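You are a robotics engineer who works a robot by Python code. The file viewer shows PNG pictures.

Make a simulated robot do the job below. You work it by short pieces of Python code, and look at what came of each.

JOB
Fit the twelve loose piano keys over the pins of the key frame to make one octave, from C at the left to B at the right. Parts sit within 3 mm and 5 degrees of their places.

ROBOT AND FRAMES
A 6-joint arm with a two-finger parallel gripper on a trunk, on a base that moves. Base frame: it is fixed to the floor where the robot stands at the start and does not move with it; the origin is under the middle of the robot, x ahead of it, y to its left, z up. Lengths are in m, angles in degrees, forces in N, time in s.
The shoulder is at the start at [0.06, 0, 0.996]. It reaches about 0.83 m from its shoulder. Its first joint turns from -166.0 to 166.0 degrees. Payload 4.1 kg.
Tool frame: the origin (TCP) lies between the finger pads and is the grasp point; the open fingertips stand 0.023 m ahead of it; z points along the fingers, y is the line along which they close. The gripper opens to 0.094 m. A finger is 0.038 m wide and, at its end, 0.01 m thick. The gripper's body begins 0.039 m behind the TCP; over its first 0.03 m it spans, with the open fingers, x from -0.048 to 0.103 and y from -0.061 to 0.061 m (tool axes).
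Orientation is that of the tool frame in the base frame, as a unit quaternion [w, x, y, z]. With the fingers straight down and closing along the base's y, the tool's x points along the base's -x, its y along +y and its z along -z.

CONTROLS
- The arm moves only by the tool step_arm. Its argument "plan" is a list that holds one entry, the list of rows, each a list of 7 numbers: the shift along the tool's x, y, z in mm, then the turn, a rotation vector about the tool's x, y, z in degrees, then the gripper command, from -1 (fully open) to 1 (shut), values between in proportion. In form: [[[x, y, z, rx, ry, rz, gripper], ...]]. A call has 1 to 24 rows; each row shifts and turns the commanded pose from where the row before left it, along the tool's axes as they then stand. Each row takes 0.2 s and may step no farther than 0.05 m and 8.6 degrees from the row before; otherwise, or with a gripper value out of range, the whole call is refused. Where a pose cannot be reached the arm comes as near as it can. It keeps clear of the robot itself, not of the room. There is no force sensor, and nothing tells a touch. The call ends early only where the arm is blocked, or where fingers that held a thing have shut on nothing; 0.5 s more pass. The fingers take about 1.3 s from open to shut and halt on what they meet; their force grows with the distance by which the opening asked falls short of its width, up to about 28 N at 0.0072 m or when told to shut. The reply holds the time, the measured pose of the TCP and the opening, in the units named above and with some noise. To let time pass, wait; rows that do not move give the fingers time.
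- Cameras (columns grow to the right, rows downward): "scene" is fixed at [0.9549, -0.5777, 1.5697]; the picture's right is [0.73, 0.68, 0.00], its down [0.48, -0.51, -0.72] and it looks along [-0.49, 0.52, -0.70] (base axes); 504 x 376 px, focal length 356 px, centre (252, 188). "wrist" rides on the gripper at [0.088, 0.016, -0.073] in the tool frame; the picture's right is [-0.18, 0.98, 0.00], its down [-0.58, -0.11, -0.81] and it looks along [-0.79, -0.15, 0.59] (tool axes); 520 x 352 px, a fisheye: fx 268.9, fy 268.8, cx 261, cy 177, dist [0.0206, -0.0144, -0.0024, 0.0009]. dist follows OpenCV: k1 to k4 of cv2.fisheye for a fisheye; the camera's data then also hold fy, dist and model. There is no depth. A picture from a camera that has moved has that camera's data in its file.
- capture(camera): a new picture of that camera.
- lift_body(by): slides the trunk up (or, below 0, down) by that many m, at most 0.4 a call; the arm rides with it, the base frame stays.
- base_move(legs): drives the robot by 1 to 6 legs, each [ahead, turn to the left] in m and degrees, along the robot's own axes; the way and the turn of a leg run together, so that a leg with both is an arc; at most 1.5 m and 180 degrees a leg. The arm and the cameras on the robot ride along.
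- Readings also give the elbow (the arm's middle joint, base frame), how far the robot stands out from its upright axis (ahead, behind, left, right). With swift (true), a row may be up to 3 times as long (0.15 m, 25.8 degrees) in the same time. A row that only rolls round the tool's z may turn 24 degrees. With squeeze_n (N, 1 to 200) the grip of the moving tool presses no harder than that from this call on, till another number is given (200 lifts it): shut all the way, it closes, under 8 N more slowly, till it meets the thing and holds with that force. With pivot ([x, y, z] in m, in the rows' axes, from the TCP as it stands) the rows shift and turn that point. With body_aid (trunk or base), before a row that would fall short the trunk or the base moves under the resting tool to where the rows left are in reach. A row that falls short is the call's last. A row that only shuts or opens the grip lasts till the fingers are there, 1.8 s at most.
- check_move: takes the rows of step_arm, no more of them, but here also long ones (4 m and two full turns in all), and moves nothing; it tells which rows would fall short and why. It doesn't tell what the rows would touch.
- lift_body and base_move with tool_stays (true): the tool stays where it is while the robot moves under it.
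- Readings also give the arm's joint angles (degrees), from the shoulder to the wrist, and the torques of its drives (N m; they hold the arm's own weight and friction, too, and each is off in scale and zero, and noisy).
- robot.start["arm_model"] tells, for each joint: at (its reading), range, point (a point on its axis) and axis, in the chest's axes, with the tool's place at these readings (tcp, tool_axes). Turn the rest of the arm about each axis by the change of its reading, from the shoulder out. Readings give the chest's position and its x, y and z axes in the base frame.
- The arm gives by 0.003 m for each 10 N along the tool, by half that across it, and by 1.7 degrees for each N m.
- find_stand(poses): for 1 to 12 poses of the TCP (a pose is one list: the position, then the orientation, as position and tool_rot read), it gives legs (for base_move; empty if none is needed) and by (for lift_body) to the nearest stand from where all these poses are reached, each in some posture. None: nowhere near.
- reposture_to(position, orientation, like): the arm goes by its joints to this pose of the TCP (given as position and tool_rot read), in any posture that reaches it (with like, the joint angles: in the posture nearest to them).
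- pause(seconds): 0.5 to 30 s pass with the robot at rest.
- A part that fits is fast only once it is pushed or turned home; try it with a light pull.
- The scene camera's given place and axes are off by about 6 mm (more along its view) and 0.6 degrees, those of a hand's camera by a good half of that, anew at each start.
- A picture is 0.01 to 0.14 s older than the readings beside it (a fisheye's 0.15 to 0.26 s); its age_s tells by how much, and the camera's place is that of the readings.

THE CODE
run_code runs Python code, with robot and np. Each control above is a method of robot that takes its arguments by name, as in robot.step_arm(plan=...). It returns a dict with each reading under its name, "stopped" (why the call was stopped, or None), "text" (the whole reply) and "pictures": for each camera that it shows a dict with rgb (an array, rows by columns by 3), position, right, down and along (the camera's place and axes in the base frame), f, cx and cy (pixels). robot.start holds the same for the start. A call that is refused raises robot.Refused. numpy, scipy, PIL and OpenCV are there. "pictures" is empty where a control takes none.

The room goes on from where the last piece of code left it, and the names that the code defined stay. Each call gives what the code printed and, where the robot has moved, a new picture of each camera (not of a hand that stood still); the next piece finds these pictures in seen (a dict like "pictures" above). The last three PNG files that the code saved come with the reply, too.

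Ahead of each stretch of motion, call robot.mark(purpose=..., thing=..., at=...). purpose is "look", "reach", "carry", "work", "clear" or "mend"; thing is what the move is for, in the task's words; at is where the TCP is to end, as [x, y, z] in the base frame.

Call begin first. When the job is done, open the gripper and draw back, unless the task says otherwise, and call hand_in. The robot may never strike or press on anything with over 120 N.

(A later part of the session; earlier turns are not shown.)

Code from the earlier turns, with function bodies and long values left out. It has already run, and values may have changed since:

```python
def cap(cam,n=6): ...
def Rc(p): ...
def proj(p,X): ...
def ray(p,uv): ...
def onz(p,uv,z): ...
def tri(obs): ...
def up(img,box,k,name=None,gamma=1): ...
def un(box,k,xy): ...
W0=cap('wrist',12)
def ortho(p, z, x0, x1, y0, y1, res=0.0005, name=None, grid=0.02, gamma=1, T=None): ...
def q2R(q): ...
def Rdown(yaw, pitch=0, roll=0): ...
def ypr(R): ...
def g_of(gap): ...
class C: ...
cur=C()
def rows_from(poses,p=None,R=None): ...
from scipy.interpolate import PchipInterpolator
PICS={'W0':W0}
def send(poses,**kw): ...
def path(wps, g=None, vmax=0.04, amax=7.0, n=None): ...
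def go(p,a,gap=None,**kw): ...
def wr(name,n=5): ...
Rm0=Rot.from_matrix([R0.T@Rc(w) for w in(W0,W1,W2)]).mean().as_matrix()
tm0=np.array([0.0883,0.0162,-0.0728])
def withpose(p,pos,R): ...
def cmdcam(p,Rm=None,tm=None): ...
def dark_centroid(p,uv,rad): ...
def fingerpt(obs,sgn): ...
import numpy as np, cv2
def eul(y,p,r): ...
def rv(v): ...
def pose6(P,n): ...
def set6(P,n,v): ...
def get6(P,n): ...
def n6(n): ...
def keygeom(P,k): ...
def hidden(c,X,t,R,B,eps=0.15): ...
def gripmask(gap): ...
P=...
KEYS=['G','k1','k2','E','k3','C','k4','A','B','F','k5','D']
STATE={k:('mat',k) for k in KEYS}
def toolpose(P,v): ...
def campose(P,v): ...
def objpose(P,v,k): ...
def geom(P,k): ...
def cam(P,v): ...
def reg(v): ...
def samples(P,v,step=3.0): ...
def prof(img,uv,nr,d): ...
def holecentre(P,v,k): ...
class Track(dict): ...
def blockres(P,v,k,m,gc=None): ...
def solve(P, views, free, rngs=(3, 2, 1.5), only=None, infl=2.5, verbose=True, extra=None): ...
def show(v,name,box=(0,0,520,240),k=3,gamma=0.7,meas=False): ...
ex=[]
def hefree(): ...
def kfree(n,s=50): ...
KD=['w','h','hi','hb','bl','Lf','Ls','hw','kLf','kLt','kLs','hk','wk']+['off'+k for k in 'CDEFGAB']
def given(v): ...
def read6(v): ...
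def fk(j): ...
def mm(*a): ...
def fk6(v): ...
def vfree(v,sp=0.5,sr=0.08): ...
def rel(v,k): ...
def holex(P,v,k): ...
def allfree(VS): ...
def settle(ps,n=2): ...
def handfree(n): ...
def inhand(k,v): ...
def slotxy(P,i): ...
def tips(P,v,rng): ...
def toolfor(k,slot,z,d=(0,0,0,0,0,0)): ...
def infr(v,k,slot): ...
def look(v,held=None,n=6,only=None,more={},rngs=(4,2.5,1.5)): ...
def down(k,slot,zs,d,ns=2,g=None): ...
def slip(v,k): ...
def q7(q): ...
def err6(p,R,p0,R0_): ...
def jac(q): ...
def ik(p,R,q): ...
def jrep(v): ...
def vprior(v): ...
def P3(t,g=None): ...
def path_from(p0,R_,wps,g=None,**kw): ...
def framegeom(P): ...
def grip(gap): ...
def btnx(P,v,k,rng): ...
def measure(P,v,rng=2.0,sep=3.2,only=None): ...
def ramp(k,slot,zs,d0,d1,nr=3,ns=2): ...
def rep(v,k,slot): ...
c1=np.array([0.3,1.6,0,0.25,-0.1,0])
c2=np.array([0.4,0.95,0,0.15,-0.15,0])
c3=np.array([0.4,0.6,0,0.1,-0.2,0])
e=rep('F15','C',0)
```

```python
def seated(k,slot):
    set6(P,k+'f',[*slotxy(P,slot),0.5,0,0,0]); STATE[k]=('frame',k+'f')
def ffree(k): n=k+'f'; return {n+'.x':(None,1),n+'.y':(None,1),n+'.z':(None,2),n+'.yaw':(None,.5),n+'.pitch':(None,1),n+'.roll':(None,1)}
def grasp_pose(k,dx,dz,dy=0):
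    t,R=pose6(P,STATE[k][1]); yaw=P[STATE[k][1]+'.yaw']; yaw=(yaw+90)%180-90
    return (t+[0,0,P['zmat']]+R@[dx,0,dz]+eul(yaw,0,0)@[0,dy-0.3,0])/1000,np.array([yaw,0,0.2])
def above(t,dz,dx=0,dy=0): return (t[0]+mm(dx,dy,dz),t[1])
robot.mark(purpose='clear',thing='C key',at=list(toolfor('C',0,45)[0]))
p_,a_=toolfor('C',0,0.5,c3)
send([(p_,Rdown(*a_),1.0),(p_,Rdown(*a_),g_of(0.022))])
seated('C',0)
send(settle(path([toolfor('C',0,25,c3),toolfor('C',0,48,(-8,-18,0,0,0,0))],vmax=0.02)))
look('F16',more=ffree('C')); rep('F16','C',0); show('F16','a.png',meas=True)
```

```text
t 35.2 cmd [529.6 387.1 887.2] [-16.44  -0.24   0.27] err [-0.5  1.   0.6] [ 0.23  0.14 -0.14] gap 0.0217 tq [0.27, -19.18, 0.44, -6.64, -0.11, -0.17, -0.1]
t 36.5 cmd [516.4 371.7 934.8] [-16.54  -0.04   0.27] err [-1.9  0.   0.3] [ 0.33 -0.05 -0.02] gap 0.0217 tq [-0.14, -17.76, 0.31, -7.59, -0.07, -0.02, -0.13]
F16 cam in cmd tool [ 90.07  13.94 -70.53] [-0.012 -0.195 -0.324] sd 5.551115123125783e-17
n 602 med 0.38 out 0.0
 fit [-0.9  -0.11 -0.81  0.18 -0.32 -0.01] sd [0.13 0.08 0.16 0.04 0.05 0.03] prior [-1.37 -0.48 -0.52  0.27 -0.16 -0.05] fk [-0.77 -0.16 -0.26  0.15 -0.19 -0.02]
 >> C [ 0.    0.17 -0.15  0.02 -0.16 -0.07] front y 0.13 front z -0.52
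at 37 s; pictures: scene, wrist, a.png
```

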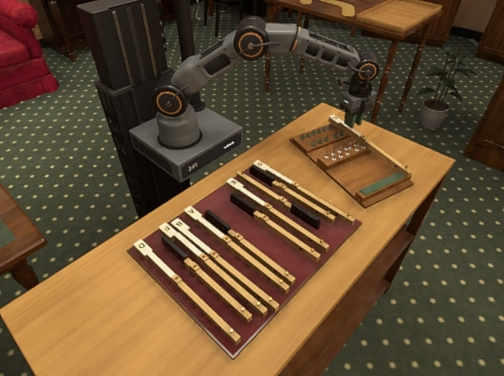

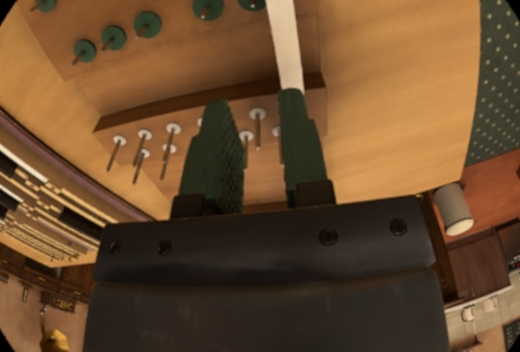

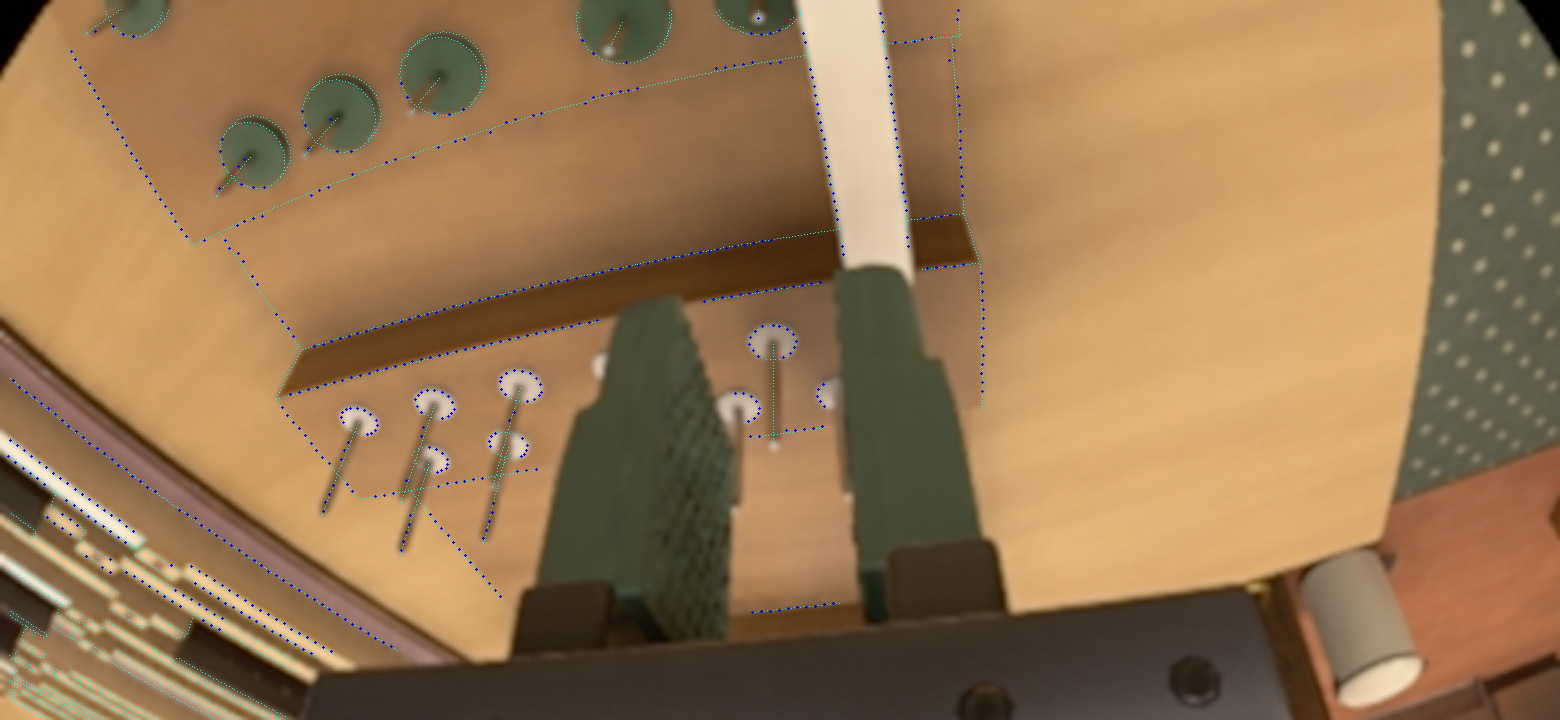

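```python
cnt=[20]
def nv(pre): cnt[0]+=1; return pre+str(cnt[0])
def reach(k,t,gap,stop=0,name=None):
    robot.mark(purpose='reach',thing=name or k+' key',at=list(t[0]))
    s=np.sign(cur.p[1]-t[0][1])
    ps=path([above(t,62,0,s*45),above(t,34,0,s*2),above(t,max(stop+5,18)),above(t,stop)],g_of(gap/1000),vmax=0.045)
    return ps
def path(wps,g=None,vmax=0.045,amax=7.5,v0=0.010,v1=0.004,acc=0.010,dec=0.006):
    a0=ypr(cur.R); Pp=np.array([cur.p]+[np.array(w[0],float) for w in wps]); A=np.array([a0]+[np.array(w[1],float) for w in wps])
    A[0,0]+=360*np.round((A[1,0]-A[0,0])/360.02)
    c=np.maximum(np.linalg.norm(np.diff(Pp,axis=0),axis=1),np.linalg.norm(np.diff(A,axis=0),axis=1)/amax*vmax)+1e-7
    s=np.r_[0,np.cumsum(c)]; u=np.linspace(0,s[-1],1500); Q=PchipInterpolator(s,Pp)(u); B=PchipInterpolator(s,A)(u)
    ds=np.maximum(np.linalg.norm(np.diff(Q,axis=0),axis=1),np.linalg.norm(np.diff(B,axis=0),axis=1)/amax*vmax)+1e-12
    l=np.cumsum(ds)-ds/2; L=ds.sum(); v=np.minimum(vmax,np.minimum(np.sqrt((v0/2)**2+2*acc*l),np.sqrt((v1/4)**2+2*dec*(L-l))))
    T=np.r_[0,np.cumsum(ds/v)]; n=max(1,int(np.ceil(T[-1]))); uu=np.interp(np.arange(1,n+1)/n*T[-1],T,u)
    Q=PchipInterpolator(s,Pp)(uu); B=PchipInterpolator(s,A)(uu); g=cur.g if g is None else g
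    return [(Q[i],Rdown(*B[i]),g) for i in range(n)]
def close_on(k):
    grip(0); n=k+'g'; set6(P,n,get6(P,STATE[k][1])); STATE[k]=('mat',n); v=nv('G')
    P[n+'.y']=cur.p[1]*1000+0.3+np.radians(ypr(cur.R)[0])*(P[n+'.x']-cur.p[0]*1000)
    look(v,k,more={n+'.x':(None,.5),n+'.y':(None,3),n+'.yaw':(None,2)})
    print(' in hand',rel(v,k).round(2),'moved',(get6(P,n)-get6(P,k)).round(2)); inhand(k,v); show(v,'a.png',meas=True); return v
tD=grasp_pose('D',-32,35)
ps=reach('D',tD,22); print(len(ps)); send(settle(ps,1)); close_on('D')
```

```text
23
t 41.8 cmd [ 490.1 -374.2  860.6] [-0.03  0.    0.2 ] err [ 0.  -1.3 -0.2] [0.03 0.   0.14] gap 0.0217 tq [0.73, -17.09, 0.2, -6.83, -0.09, 0.01, -0.14]
t 42.5 cmd [ 490.1 -374.2  860.6] [-0.03  0.    0.2 ] err [-0.1 -1.4 -0.3] [0.03 0.   0.14] gap 0.0116 tq [0.46, -17.78, 0.23, -6.65, -0.1, -0.14, -0.11]
G21 cam in cmd tool [ 88.79  14.88 -72.77] [-0.149  0.018 -0.213] sd 1.1102230246251565e-16
n 739 med 0.53 out 0.001
 fit [-0.4  -1.63 -1.51  0.17 -0.03  0.12] sd [0.21 0.07 0.17 0.05 0.05 0.05] prior [-0.14 -0.71 -0.06  0.06 -0.04  0.15] fk [-0.5  -0.78 -0.81  0.14  0.12  0.13]
 in hand [ 32.5    0.18 -33.51   0.03   0.03  -0.32] moved [ 0.12 -1.47  0.    0.21  0.    0.  ]
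at 43 s; pictures: scene, wrist, a.png
```

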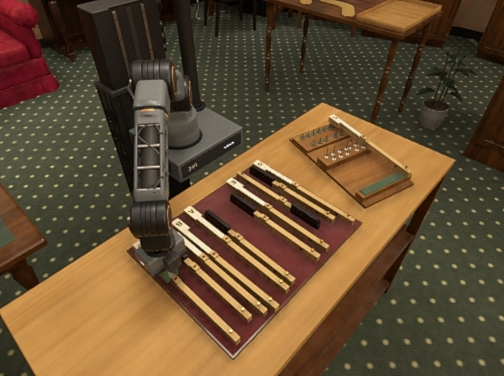

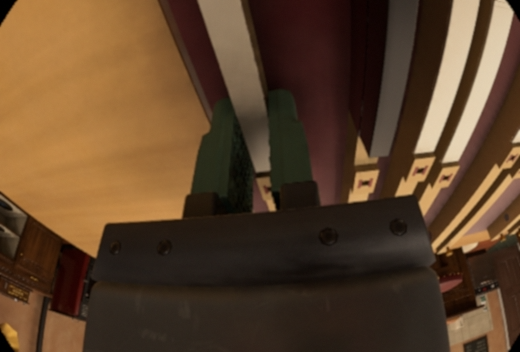

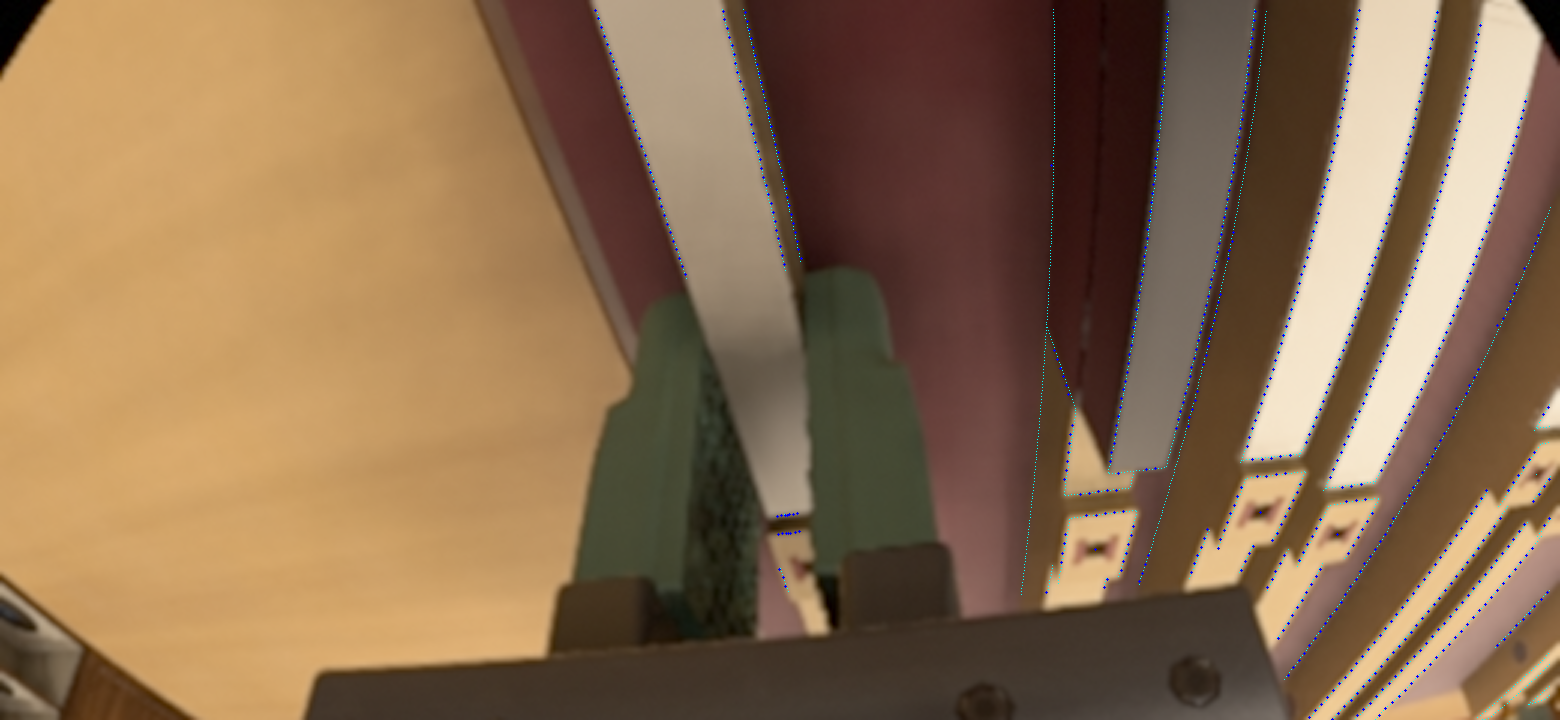

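```python
BIAS=np.array([0.1,0.3,0,0,-0.15,0])
def carry(k,slot,name=None,z=38,bias=None,side=1):
    b=BIAS if bias is None else np.array(bias,float)
    robot.mark(purpose='carry',thing=name or k+' key',at=list(toolfor(k,slot,0)[0]))
    t=(cur.p.copy(),ypr(cur.R))
    ps=path([above(t,20),above(t,45,0,3),above(t,68,0,45),toolfor(k,slot,60,b+(0,-40,0,0,0,0)),toolfor(k,slot,46,b+(0,-2,0,0,0,0)),toolfor(k,slot,z,b)])
    print('rows',len(ps)); send(settle(ps,2)); cur.corr=b.copy()
    v=nv('H'); look(v,k); slip(v,k); return rep(v,k,slot)
e=carry('D',2)
```

```text
rows 24
t 48.1 cmd [520.8 361.  924.9] [-16.55  -0.18   0.32] err [-1.9  1.7  2.1] [-0.01 -0.14 -0.15] gap 0.0116 tq [0.48, -18.39, 0.45, -7.31, -0.09, -0.07, -0.13]
H22 cam in cmd tool [ 90.29  16.   -72.87] [-0.058 -0.1   -0.072] sd 1.1102230246251565e-16
n 669 med 0.52 out 0.016
 fit [-1.13  0.53  0.26 -0.14 -0.1  -0.15] sd [0.12 0.05 0.11 0.04 0.05 0.03] prior [-1.32  0.57  0.68 -0.03 -0.15 -0.09] fk [-0.36  0.84  1.41 -0.11 -0.1  -0.09]
 slip [-0.26  0.05  0.05 -0.13  0.37 -0.02]
 >> D [-1.06  0.34 38.34 -0.14 -0.29 -0.11] front y 0.68 front z 37.65
at 48 s; pictures: scene, wrist
```

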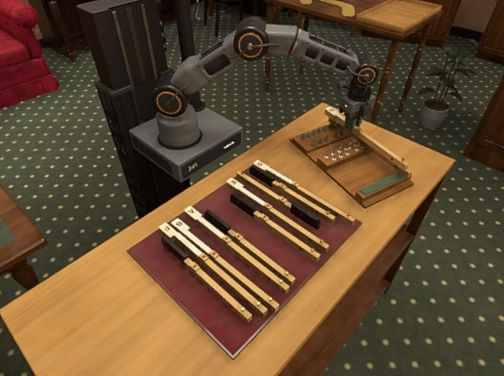

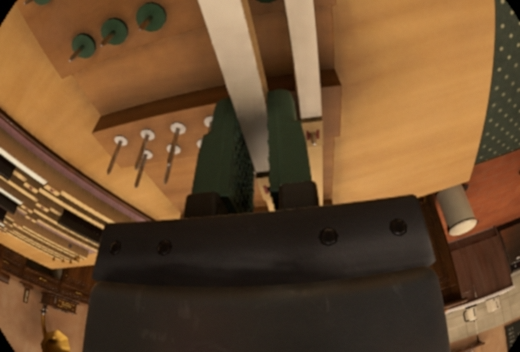

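```python
def placedfree():
    f={}
    for k,(wh,n) in STATE.items():
        if wh=='frame': f.update({n+'.x':(None,.4),n+'.y':(None,.4),n+'.z':(None,.3),n+'.yaw':(None,.2),n+'.pitch':(None,.1),n+'.roll':(None,.3)})
    return f
def hlook(k,slot,upd=True):
    v=nv('H'); n=k+'h'
    if k not in H0: H0[k]=get6(P,n)
    hf={m:(H0[k][i]+(0.15 if i==4 else 0),s) for i,(m,s) in enumerate(zip(n6(n),(.4,.3,.2,.15,.4,.2)))}
    look(v,k,more={**placedfree(),**hf}); print(' in-hand change',(get6(P,n)-H0[k]).round(2)); cur.v=v
    return rep(v,k,slot)
H0={}
def adj(e,gain=0.7):
    d=-gain*np.array(e); d[2]=0; d[5]*=0.5; return cur.corr+d
def lower(k,slot,zs,e,gain=0.7,nr=2,ns=2):
    c=adj(e,gain); r=ramp(k,slot,zs,cur.corr,c,nr=nr,ns=ns); cur.corr=c; return r
e=hlook('D',2)
lower('D',2,[37,36,34.5,32,28.5,26],e); e=hlook('D',2); print(get6(P,'Cf').round(2))
```

```text
H23 cam in cmd tool [ 90.29  16.   -72.87] [-0.058 -0.1   -0.072] sd 1.1102230246251565e-16
n 677 med 0.41 out 0.0
 fit [-1.27  0.55  0.26 -0.09 -0.14 -0.15] sd [0.13 0.08 0.13 0.04 0.06 0.03] prior [-1.32  0.57  0.68 -0.03 -0.15 -0.09] fk [-0.36  0.84  1.41 -0.11 -0.1  -0.09]
 in-hand change [-0.18  0.08  0.03 -0.09  0.28 -0.02]
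 >> D [-1.35  0.44 38.38 -0.17 -0.04 -0.12] front y 0.84 front z 38.29
t 49.8 cmd [521.6 360.2 912.8] [-16.34  -0.44   0.37] err [-0.1  0.5  1.1] [-0.21  0.22 -0.23] gap 0.0116 tq [-0.22, -18.42, 0.15, -6.84, -0.23, -0.22, -0.06]
H24 cam in cmd tool [ 88.81  17.03 -73.81] [0.192 0.152 0.228] sd 1.1102230246251565e-16
n 657 med 0.41 out 0.0
 fit [-0.59  0.2   1.01 -0.29  0.14 -0.16] sd [0.12 0.08 0.12 0.04 0.06 0.03] prior [-0.24  0.22  0.63 -0.28  0.2  -0.16] fk [ 0.32  0.34  1.01 -0.31  0.23 -0.14]
 in-hand change [-0.13  0.08  0.03 -0.08  0.23  0.01]
 >> D [ 0.41 -0.26 26.96 -0.16 -0.08 -0.12] front y 0.12 front z 26.76
[ 0.74 75.59  0.24  0.05 -0.13 -0.08]
at 50 s; pictures: scene, wrist
```

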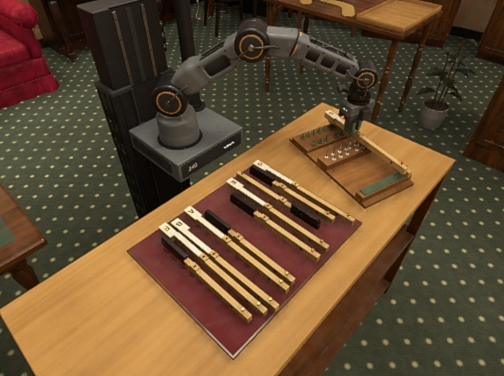

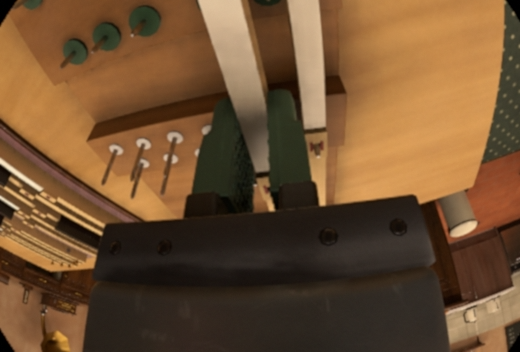

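```python
lower('D',2,[24,21,17,13,9.5,6,2.5,-0.5,-2],e,gain=0.3); e=hlook('D',2)
```

```text
t 52.1 cmd [521.5 360.3 884.8] [-16.3   -0.35   0.37] err [0.4 0.4 4.2] [-0.25 -0.18 -0.06] gap 0.0116 tq [0.17, -15.95, 0.43, -5.69, 0.03, -0.16, -0.13]
H25 cam in cmd tool [ 89.68  16.85 -73.05] [ 0.059 -0.254  0.173] sd 1.1102230246251565e-16
n 639 med 0.5 out 0.0
 fit [-0.7   0.15  2.18 -0.35 -0.21 -0.19] sd [0.08 0.06 0.08 0.03 0.06 0.03] prior [-0.21  0.25  1.83 -0.27 -0.24 -0.13] fk [-0.57  0.89  2.35 -0.23 -0.11 -0.29]
 in-hand change [ 0.08  0.03 -0.   -0.03 -0.05  0.03]
 >> D [ 0.57 -0.31  0.3  -0.13 -0.63 -0.04] front y 0.01 front z -1.19
at 52 s; pictures: scene, wrist
```

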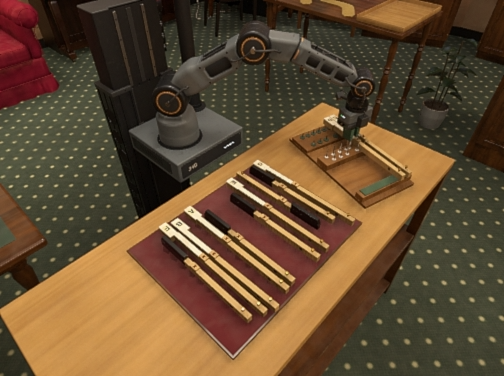

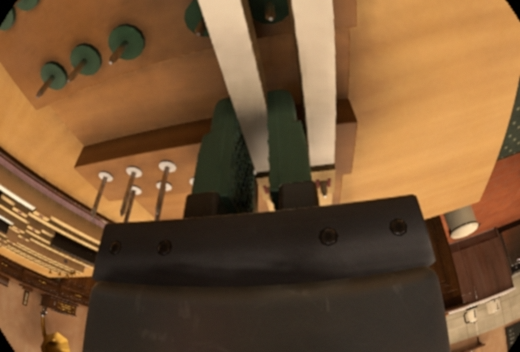

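```python
def release(k,slot,gap,name=None,z=0):
    robot.mark(purpose='clear',thing=name or k+' key',at=list(toolfor(k,slot,25)[0]))
    p_,a_=toolfor(k,slot,z,cur.corr); g=g_of(gap/1000)
    send([(p_,Rdown(*a_),1.0),(p_,Rdown(*a_),g)]); seated(k,slot); P[k+'f.z']=0.2; P[k+'f.pitch']=-0.1
def fetch(k,t,gap,name=None,stop=0,ns=1,dy=0.8):
    t=above(t,0,0,dy); robot.mark(purpose='reach',thing=name or k+' key',at=list(t[0])); h=(cur.p.copy(),ypr(cur.R))
    ps=path([above(h,15),above(h,34,0,-1),(h[0]+mm(0,-45,52),h[1]),above(t,58,0,45),above(t,32,0,2),above(t,max(stop+5,16)),above(t,stop)],v0=0.008)
    ps=[(p,R,cur.g if (i<6 and p[2]<h[0][2]+0.03) else g_of(gap/1000)) for i,(p,R,g) in enumerate(ps)]
    print('rows',len(ps)); send(settle(ps,ns))
release('D',2,17.5)
fetch('k5',grasp_pose('k5',-61,47.8),18,'black key for C sharp',dy=1.3)
v=close_on('k5'); show(v,'a.png',gamma=.5,meas=True)
```

```text
t 52.8 cmd [521.5 360.4 887. ] [-16.34  -0.07   0.35] err [ 0.2 -1.2  0.8] [-0.34 -0.09  0.14] gap 0.0178 tq [0.52, -17.52, 0.35, -7.05, -0.05, -0.05, -0.15]
rows 23
t 57.9 cmd [ 466.4 -322.1  873.4] [-0.26 -0.    0.2 ] err [ 0.1  0.  -0.3] [-0.19  0.    0.03] gap 0.0178 tq [-0.05, -15.41, 0.12, -6.15, -0.12, -0.04, -0.12]
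t 58.7 cmd [ 466.4 -322.1  873.4] [-0.26 -0.    0.2 ] err [ 0.1  0.1 -0.3] [-0.19  0.    0.03] gap 0.0104 tq [0.33, -15.61, 0.3, -6.46, -0.13, -0.04, -0.17]
G26 cam in cmd tool [ 87.31  16.17 -70.87] [-0.004  0.035  0.023] sd 0.0
n 705 med 0.6 out 0.011
 fit [ 0.13 -0.98 -0.91 -0.13 -0.12 -0.03] sd [0.08 0.03 0.09 0.03 0.03 0.04] prior [ 0.36 -0.05 -0.68 -0.17 -0.03  0.02] fk [ 0.48 -0.21  0.18 -0.2  -0.07  0.05]
 in hand [ 60.46   0.09 -47.02   0.1    0.12  -0.17] moved [-0.32  0.12  0.   -0.03  0.    0.  ]
at 59 s; pictures: scene, wrist, a.png
```

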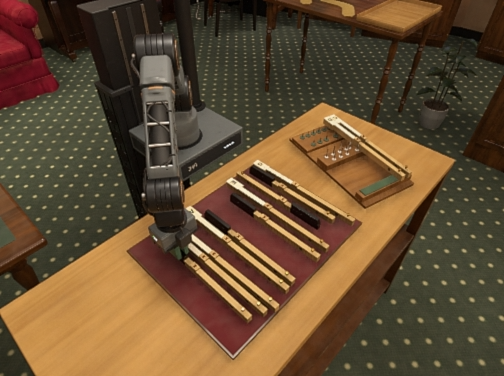

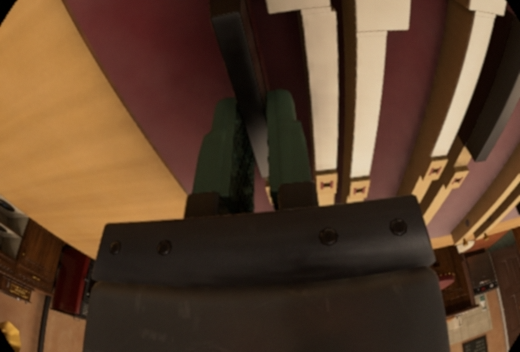

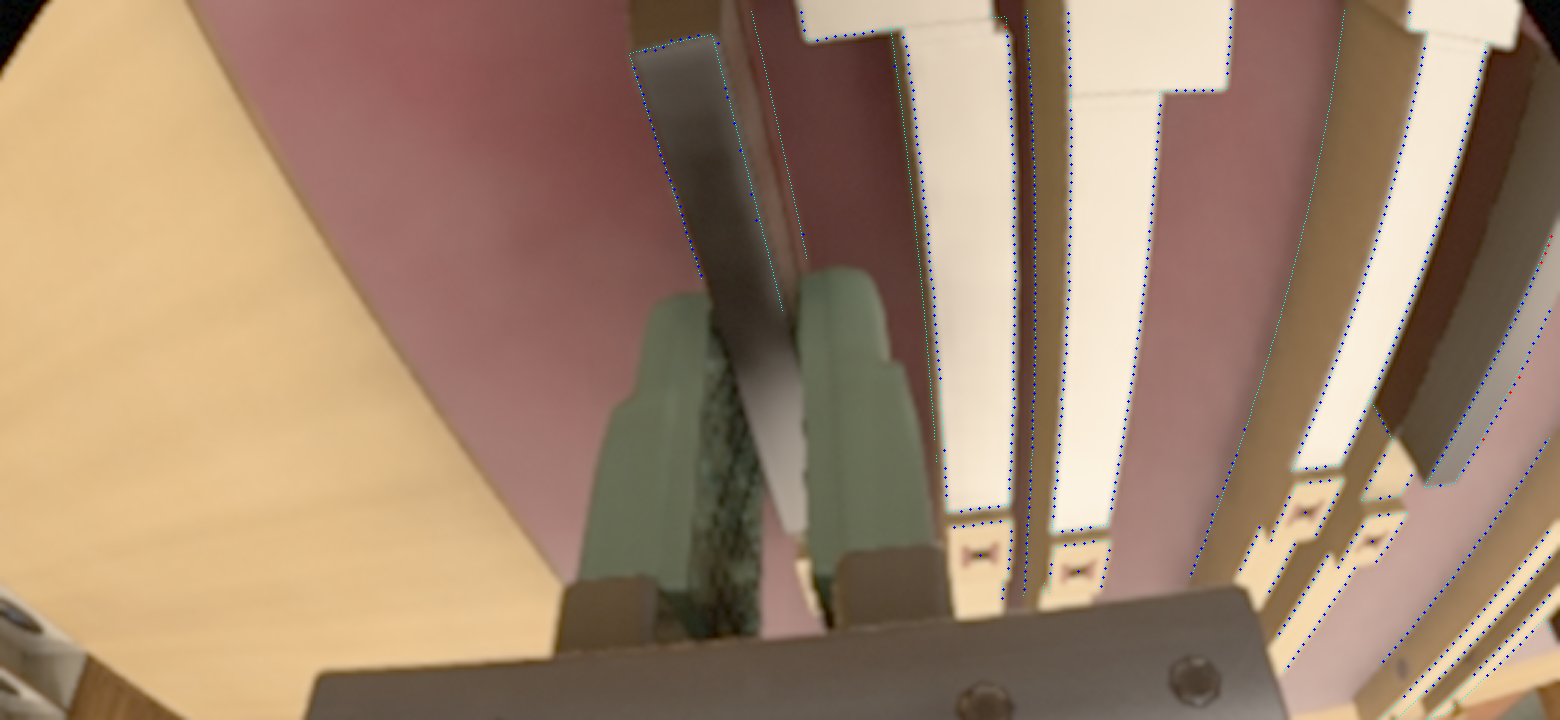

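```python
def gripmask2(gap):
    m=np.zeros((352,520),np.uint8); c=withpose(W0,tm0*1000,Rm0)
    for (x0,x1,y0,y1,z0,z1) in[(-19,20.5,0.3,10.8,0,23.8),(-19,21,0.3,14.5,-45,3)]:
        g=np.array(np.meshgrid(np.linspace(x0,x1,5),(gap/2+np.linspace(y0,y1,2)),np.linspace(z0,z1,5))).reshape(3,-1).T
        cv2.fillConvexPoly(m,cv2.convexHull(np.round(proj(c,g)).astype(np.int32)),1)
    cv2.fillPoly(m,[np.array([(103,222),(260,211),(417,194),(450,352),(80,352)],np.int32)],1)
    m=cv2.dilate(m,np.ones((5,5),np.uint8)); m[:3]=1
    return m>0
_samples=samples
def samples(P,v,step=3.0):
    p=PICS[v]; k=p.get('held')
    if not k: return _samples(P,v,step)
    if 'mask2' not in p: p['mask2']=gripmask2(p['rd']['finger_gap']*1000)
    m=p['mask']; p['mask']=m&p['mask2']
    try: objs,o,uv,nr=_samples(P,v,step)
    finally: p['mask']=m
    iy,ix=np.round(uv[:,1]).astype(int),np.round(uv[:,0]).astype(int)
    ok=np.where(o[:,0]==objs.index(k),~p['mask2'][iy,ix],~m[iy,ix])
    return objs,o[ok],uv[ok],nr[ok]
MV=['W0','W1','W2','W3','C1','C2','G21','G26']
fr={**allfree(MV),**kfree('Cg'),**kfree('Dg'),**kfree('k5g')}
for n in list(fr):
    if n.startswith('he.') or n in('zmat','Lf'): fr.pop(n)
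sd=solve(P,MV,fr,rngs=(1.5,),extra=ex,only=KEYS)
print({n:round(P[n],2) for n in KD+['zmat','bias']},sd['kLt'])
for n in KEYS+['k5g','Dg']: print(n,get6(P,n)[[0,1,3]].round(2),end='; ')
print(rel('G26','k5').round(2)); inhand('k5','G26')
BIAS=np.array([0.6,0.0,0,0.1,-0.3,0])
def carry(k,slot,name=None,z=39,bias=None):
    b=BIAS if bias is None else np.array(bias,float)
    robot.mark(purpose='carry',thing=name or k+' key',at=list(toolfor(k,slot,0)[0]))
    t=(cur.p.copy(),ypr(cur.R))
    ps=path([above(t,20),above(t,45,0,3),above(t,68,0,45),toolfor(k,slot,62,b+(0,-40,0,0,0,0)),toolfor(k,slot,z+8,b+(0,-2,0,0,0,0)),toolfor(k,slot,z,b)])
    print('rows',len(ps)); send(settle(ps,2)); cur.corr=b.copy(); cur.hand=get6(P,k+'h')
    return hlook(k,slot)
e=carry('k5',1,'black key for C sharp'); show(cur.v,'a.png',gamma=.6,meas=True)
```

```text
n 8413 med 0.4 out 0.004
{'w': 12.38, 'h': 20.42, 'hi': 22.23, 'hb': 25.49, 'bl': 10.98, 'Lf': 158.7, 'Ls': 109.05, 'hw': 22.19, 'kLf': 127.37, 'kLt': 121.02, 'kLs': 32.86, 'hk': 33.97, 'wk': 9.15, 'offC': -5.1, 'offD': -0.96, 'offE': 2.85, 'offF': -6.85, 'offG': -2.89, 'offA': 1.08, 'offB': 4.91, 'Li': 12.15, 'zmat': 825.58, 'bias': 0.37} 0.31539543313016644
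G [521.78  67.96  -0.13]; k1 [499.39  35.17   0.27]; k2 [535.93  -7.42 179.74]; E [522.05 -54.98  -0.11]; k3 [543.03 -93.54  -0.18]; C [ 522.06 -131.15   -0.11]; k4 [ 539.1  -187.49   -0.4 ]; A [ 522.13 -214.21   -0.06]; B [ 533.7  -267.89    0.95]; F [ 522.16 -290.38   -0.08]; k5 [ 527.57 -322.95   -0.29]; D [ 522.25 -373.45   -0.07]; k5g [ 527.18 -321.84    0.17]; Dg [ 522.33 -374.83    0.22]; [ 60.43   0.95 -47.11   0.58   0.09  -0.18]
rows 23
t 64.2 cmd [518.2 375.5 939.2] [-16.99  -0.39   0.19] err [-1.3  0.5  1.1] [-0.03 -0.29 -0.08] gap 0.0104 tq [0.26, -18.18, 0.26, -7.29, -0.16, -0.1, -0.16]
H27 cam in cmd tool [ 88.14  15.52 -72.12] [-0.011 -0.14  -0.105] sd 0.0
n 692 med 0.41 out 0.012
 fit [-0.88 -0.62 -0.33 -0.06 -0.21 -0.05] sd [0.18 0.1  0.17 0.05 0.06 0.03] prior [-0.27 -0.12  0.18 -0.02 -0.24 -0.11] fk [-0.58  0.11  0.91  0.01 -0.2  -0.06]
 in-hand change [ 0.34 -0.16  0.07 -0.45  0.16 -0.45]
 >> k5 [ 0.44 -1.06 38.97 -0.41 -0.35 -0.43] front y -0.31 front z 38.32
at 64 s; pictures: scene, wrist, a.png
```

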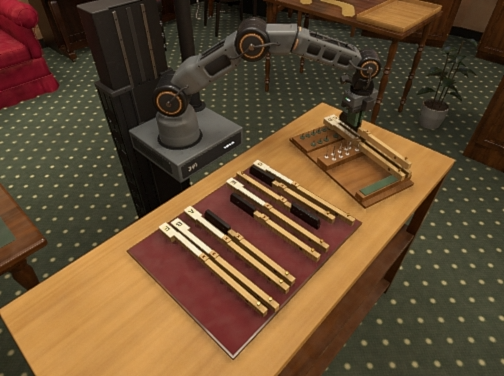

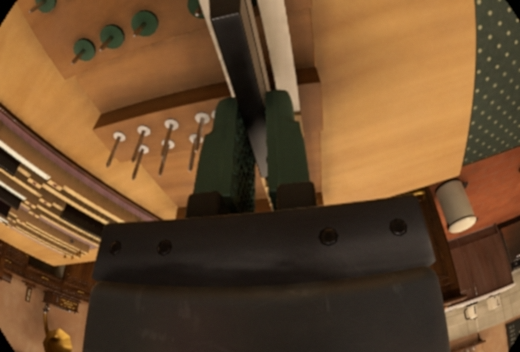

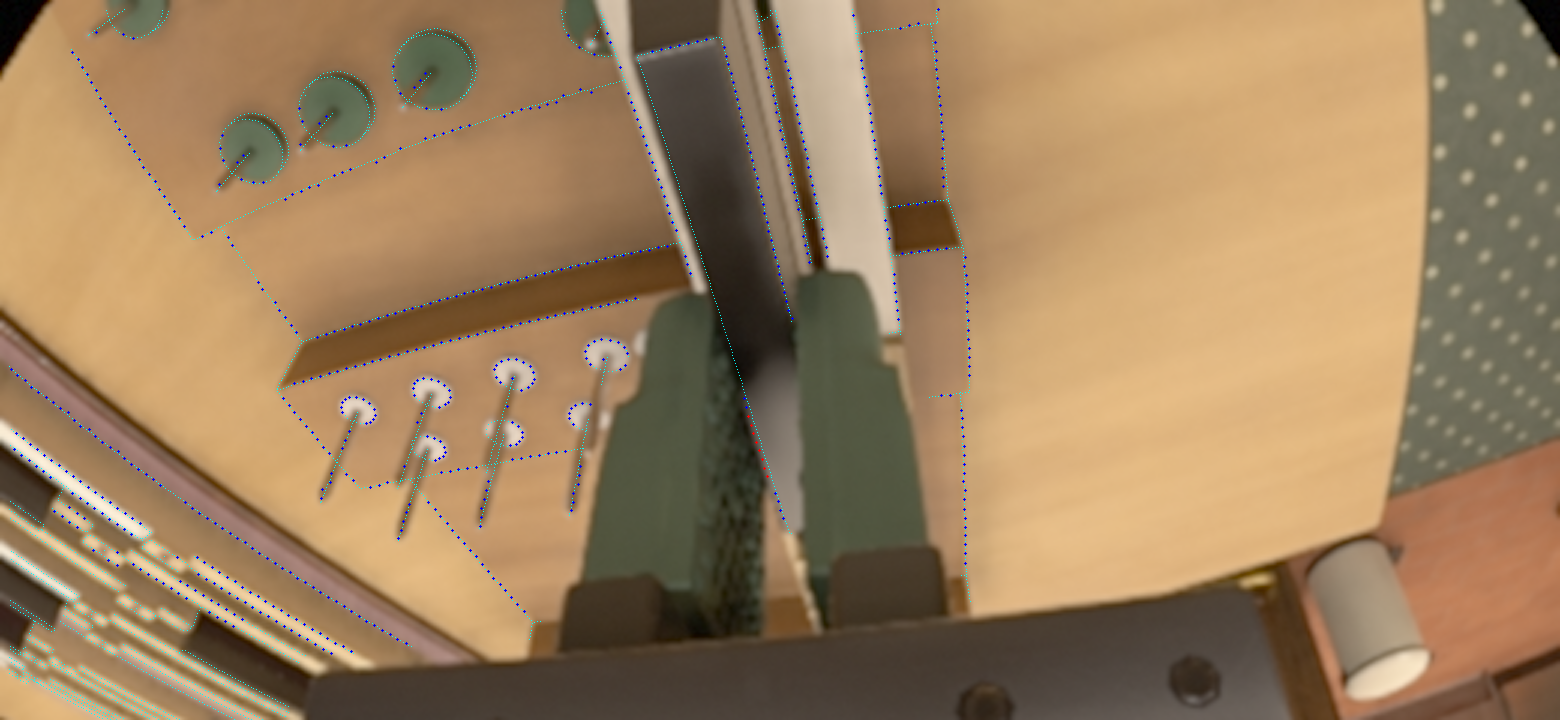

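```python
def bfree(k,x,z,rev=False):
    n=k+'h'; return {n+'.x':(x,.5),n+'.y':(0.3,1),n+'.z':(z,.4),n+'.yaw':(180 if rev else 0,.12),n+'.pitch':(.3,.5),n+'.roll':(0.2 if rev else -.2,1.2)}
v=cur.v
sd=solve(P,[v],{**vfree(v,1,.15),**placedfree(),**bfree('k5',60.6,-47.3)},rngs=(2,1.5,1.2))
print(get6(P,'k5h').round(2),[round(sd[n],2) for n in n6('k5h')]); e=rep(v,'k5',1); print(get6(P,'Cf').round(2),get6(P,'Df').round(2))
show(v,'a.png',(180,0,320,110),10,gamma=.5,meas=True); show(v,'b.png',(210,110,320,220),10,gamma=.5,meas=True)
S1=cap('scene',4); up(S1['rgb'],(275,95,425,220),8,'c.png');
```

```text
n 688 med 0.36 out 0.001
[ 60.64  -0.03 -47.09  -0.13   0.35  -1.34] [np.float64(0.39), np.float64(0.17), np.float64(0.38), np.float64(0.08), np.float64(0.31), np.float64(0.19)]
 >> k5 [ 0.31 -1.9  38.91 -0.67 -0.25 -1.14] front y -0.67 front z 38.45
[ 0.76 75.54  0.06 -0.01 -0.15 -0.09] [ 0.   47.92  0.21  0.06 -0.1   0.02]
at 64 s; pictures: a.png, b.png, c.png
```

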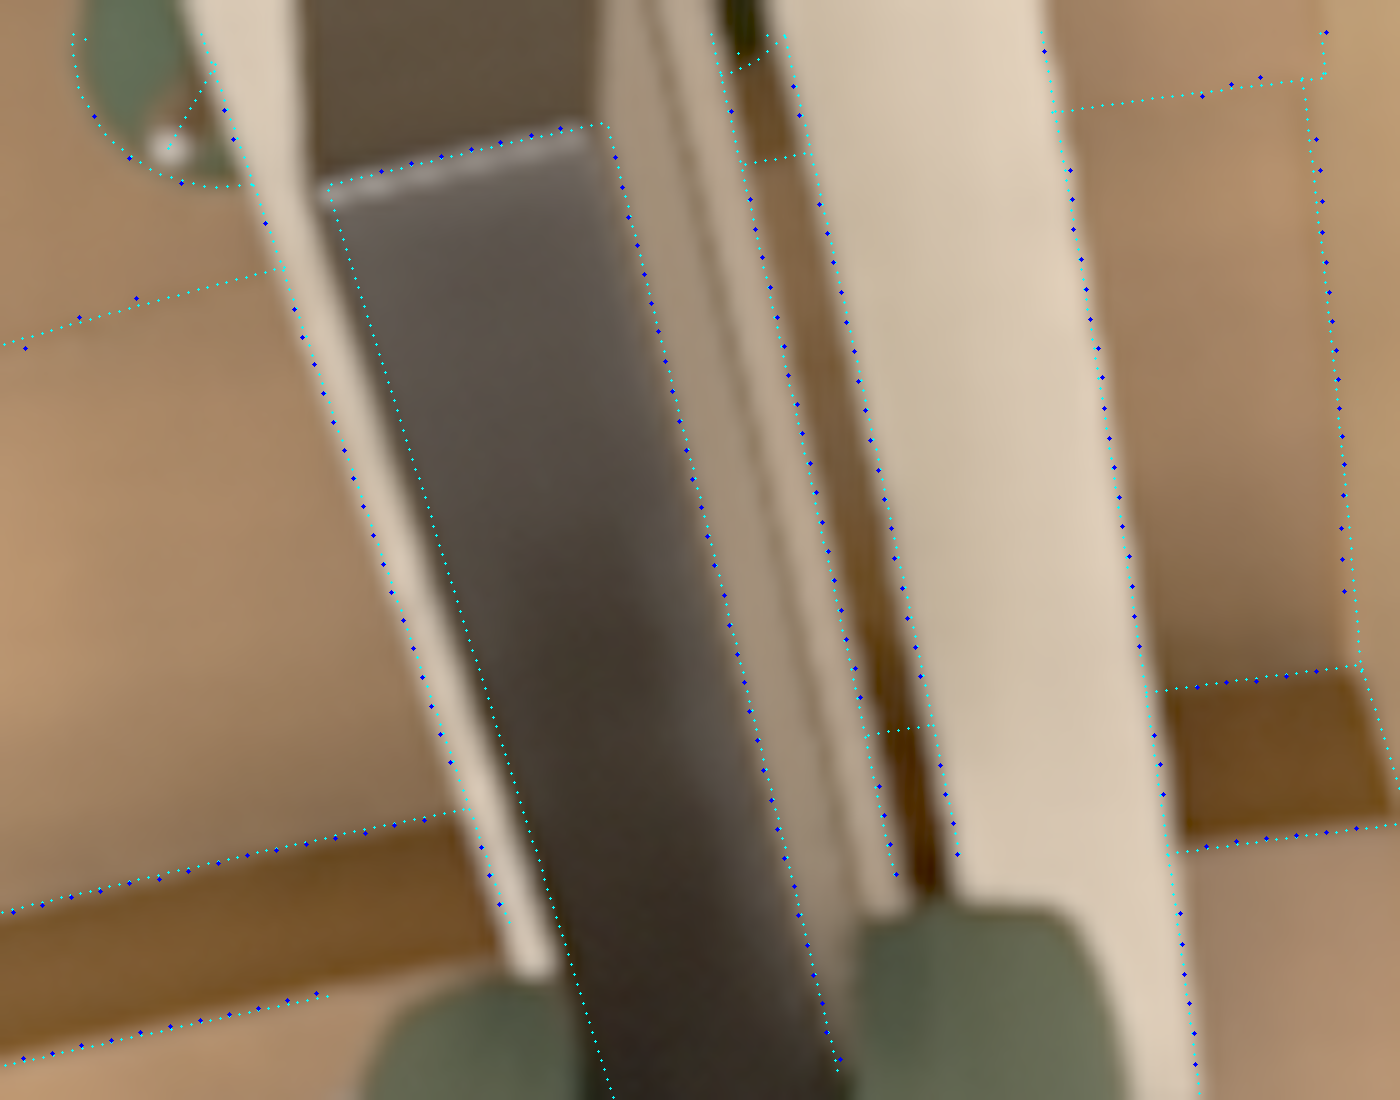

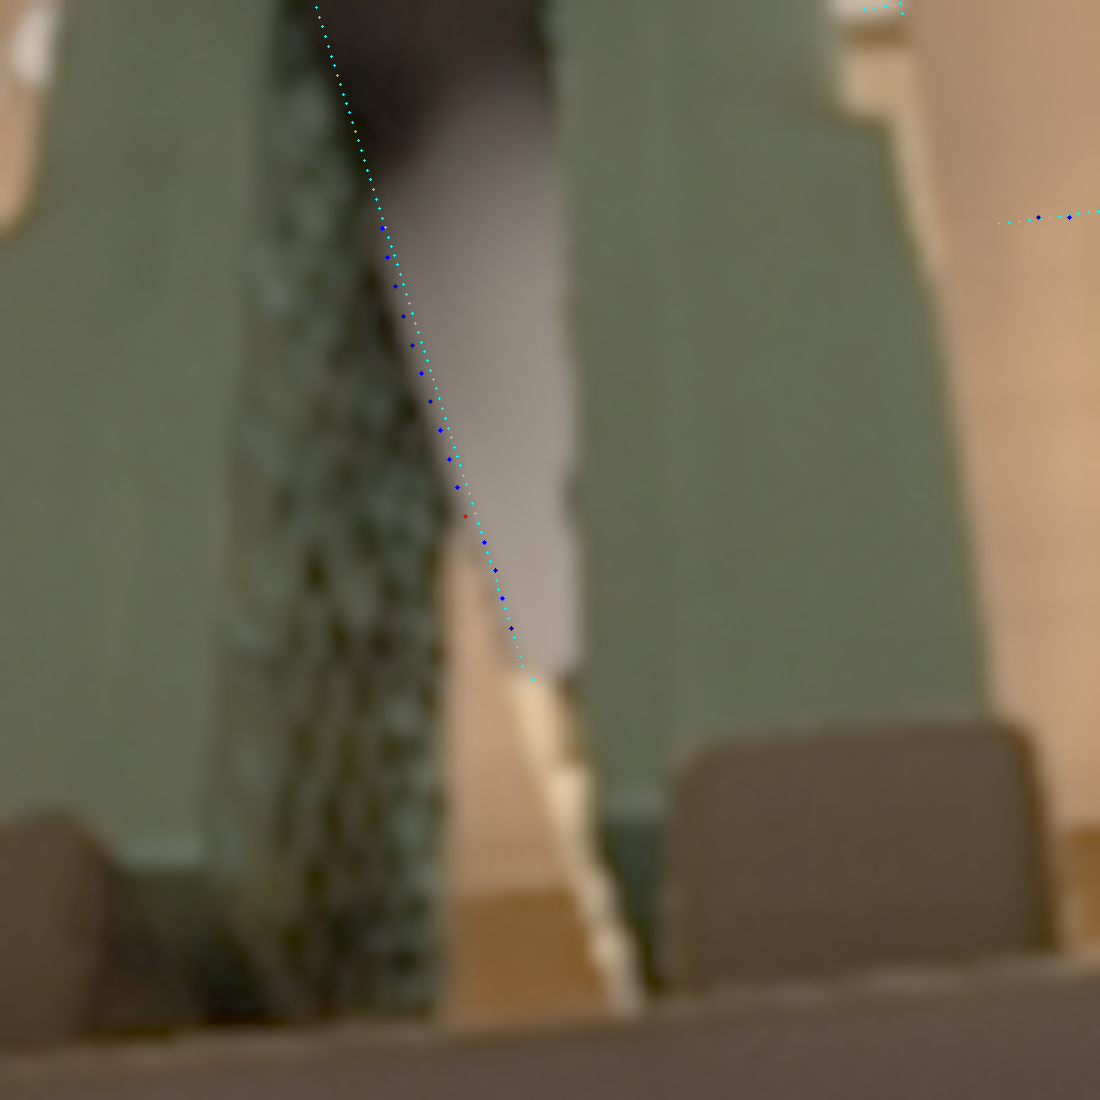

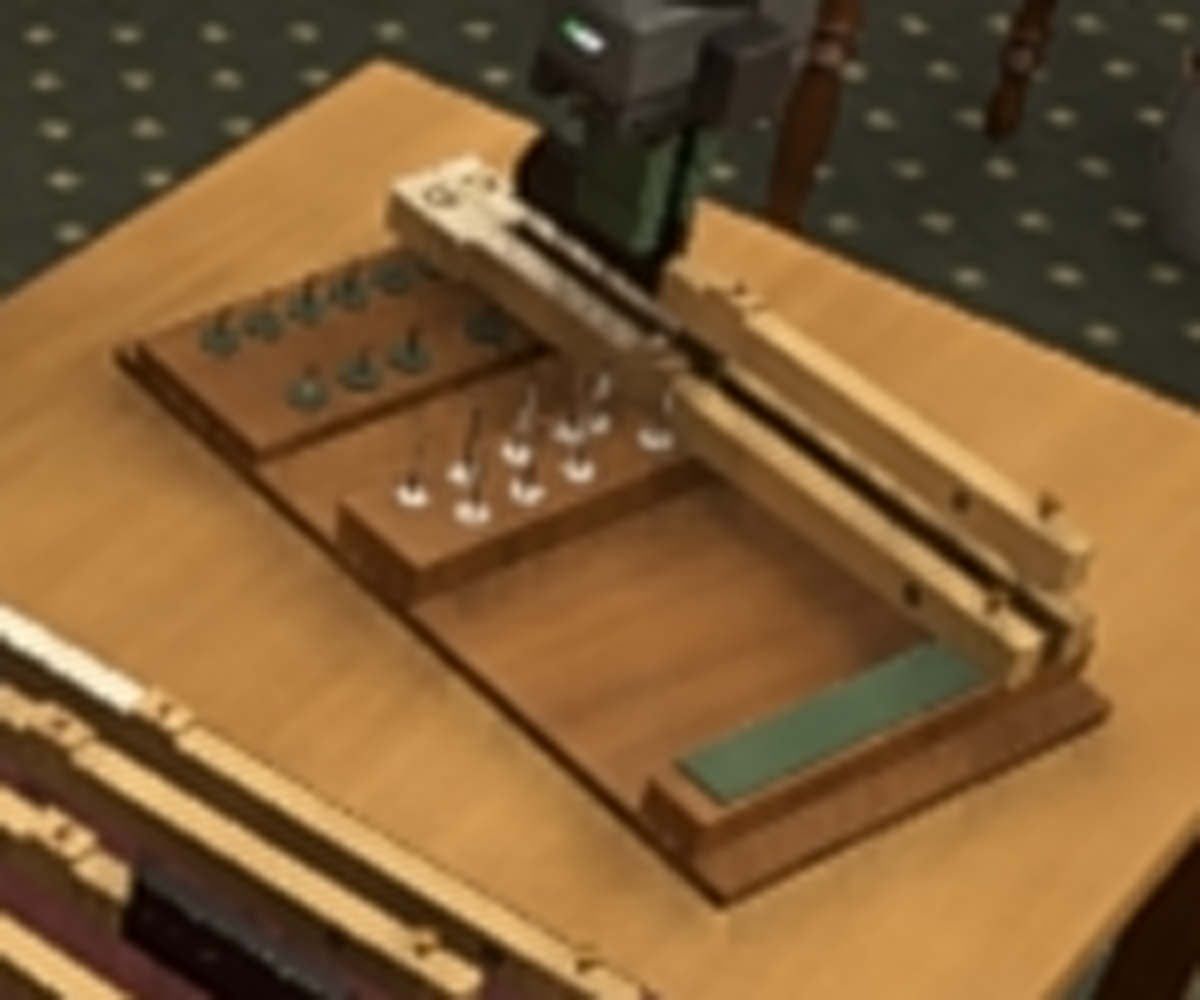

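```python
def gripmask2(gap):
    m=np.zeros((352,520),np.uint8); c=withpose(W0,tm0*1000,Rm0)
    for (x0,x1,y0,y1,z0,z1) in[(-19,20.5,0.0,10.8,-8,23.8),(-19,20,0.7,14.5,-26,3),(-19,16,1.0,14.5,-45,-26)]:
        g=np.array(np.meshgrid(np.linspace(x0,x1,5),(gap/2+np.linspace(y0,y1,2)),np.linspace(z0,z1,5))).reshape(3,-1).T
        cv2.fillConvexPoly(m,cv2.convexHull(np.round(proj(c,g)).astype(np.int32)),1)
    cv2.fillPoly(m,[np.array([(103,222),(260,211),(417,194),(450,352),(80,352)],np.int32)],1)
    m=cv2.dilate(m,np.ones((5,5),np.uint8)); m[:3]=1
    return m>0
for p in PICS.values(): p.pop('mask2',None)
WK0=P['wk']; P['wk']=9.8; P['k5h.roll']=-0.8
sd=solve(P,[v],{**vfree(v,1,.15),**placedfree(),**bfree('k5',60.6,-47.3),'wk':(9.6,.5)},rngs=(2,1.5,1.2))
print(P['wk'],get6(P,'k5h').round(2),[float(round(sd[n],2)) for n in n6('k5h')]); e=rep(v,'k5',1)
show(v,'a.png',(180,0,320,110),8,gamma=.5,meas=True); show(v,'b.png',(210,110,320,220),8,gamma=.5,meas=True)
```

```text
n 697 med 0.37 out 0.017
10.123553828449738 [ 60.52   0.22 -47.29   0.02   0.51  -0.62] [0.36, 0.15, 0.39, 0.08, 0.28, 0.21]
 >> k5 [ 0.2  -1.65 38.71 -0.51 -0.09 -0.42] front y -0.71 front z 38.54
at 64 s; pictures: a.png, b.png
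```

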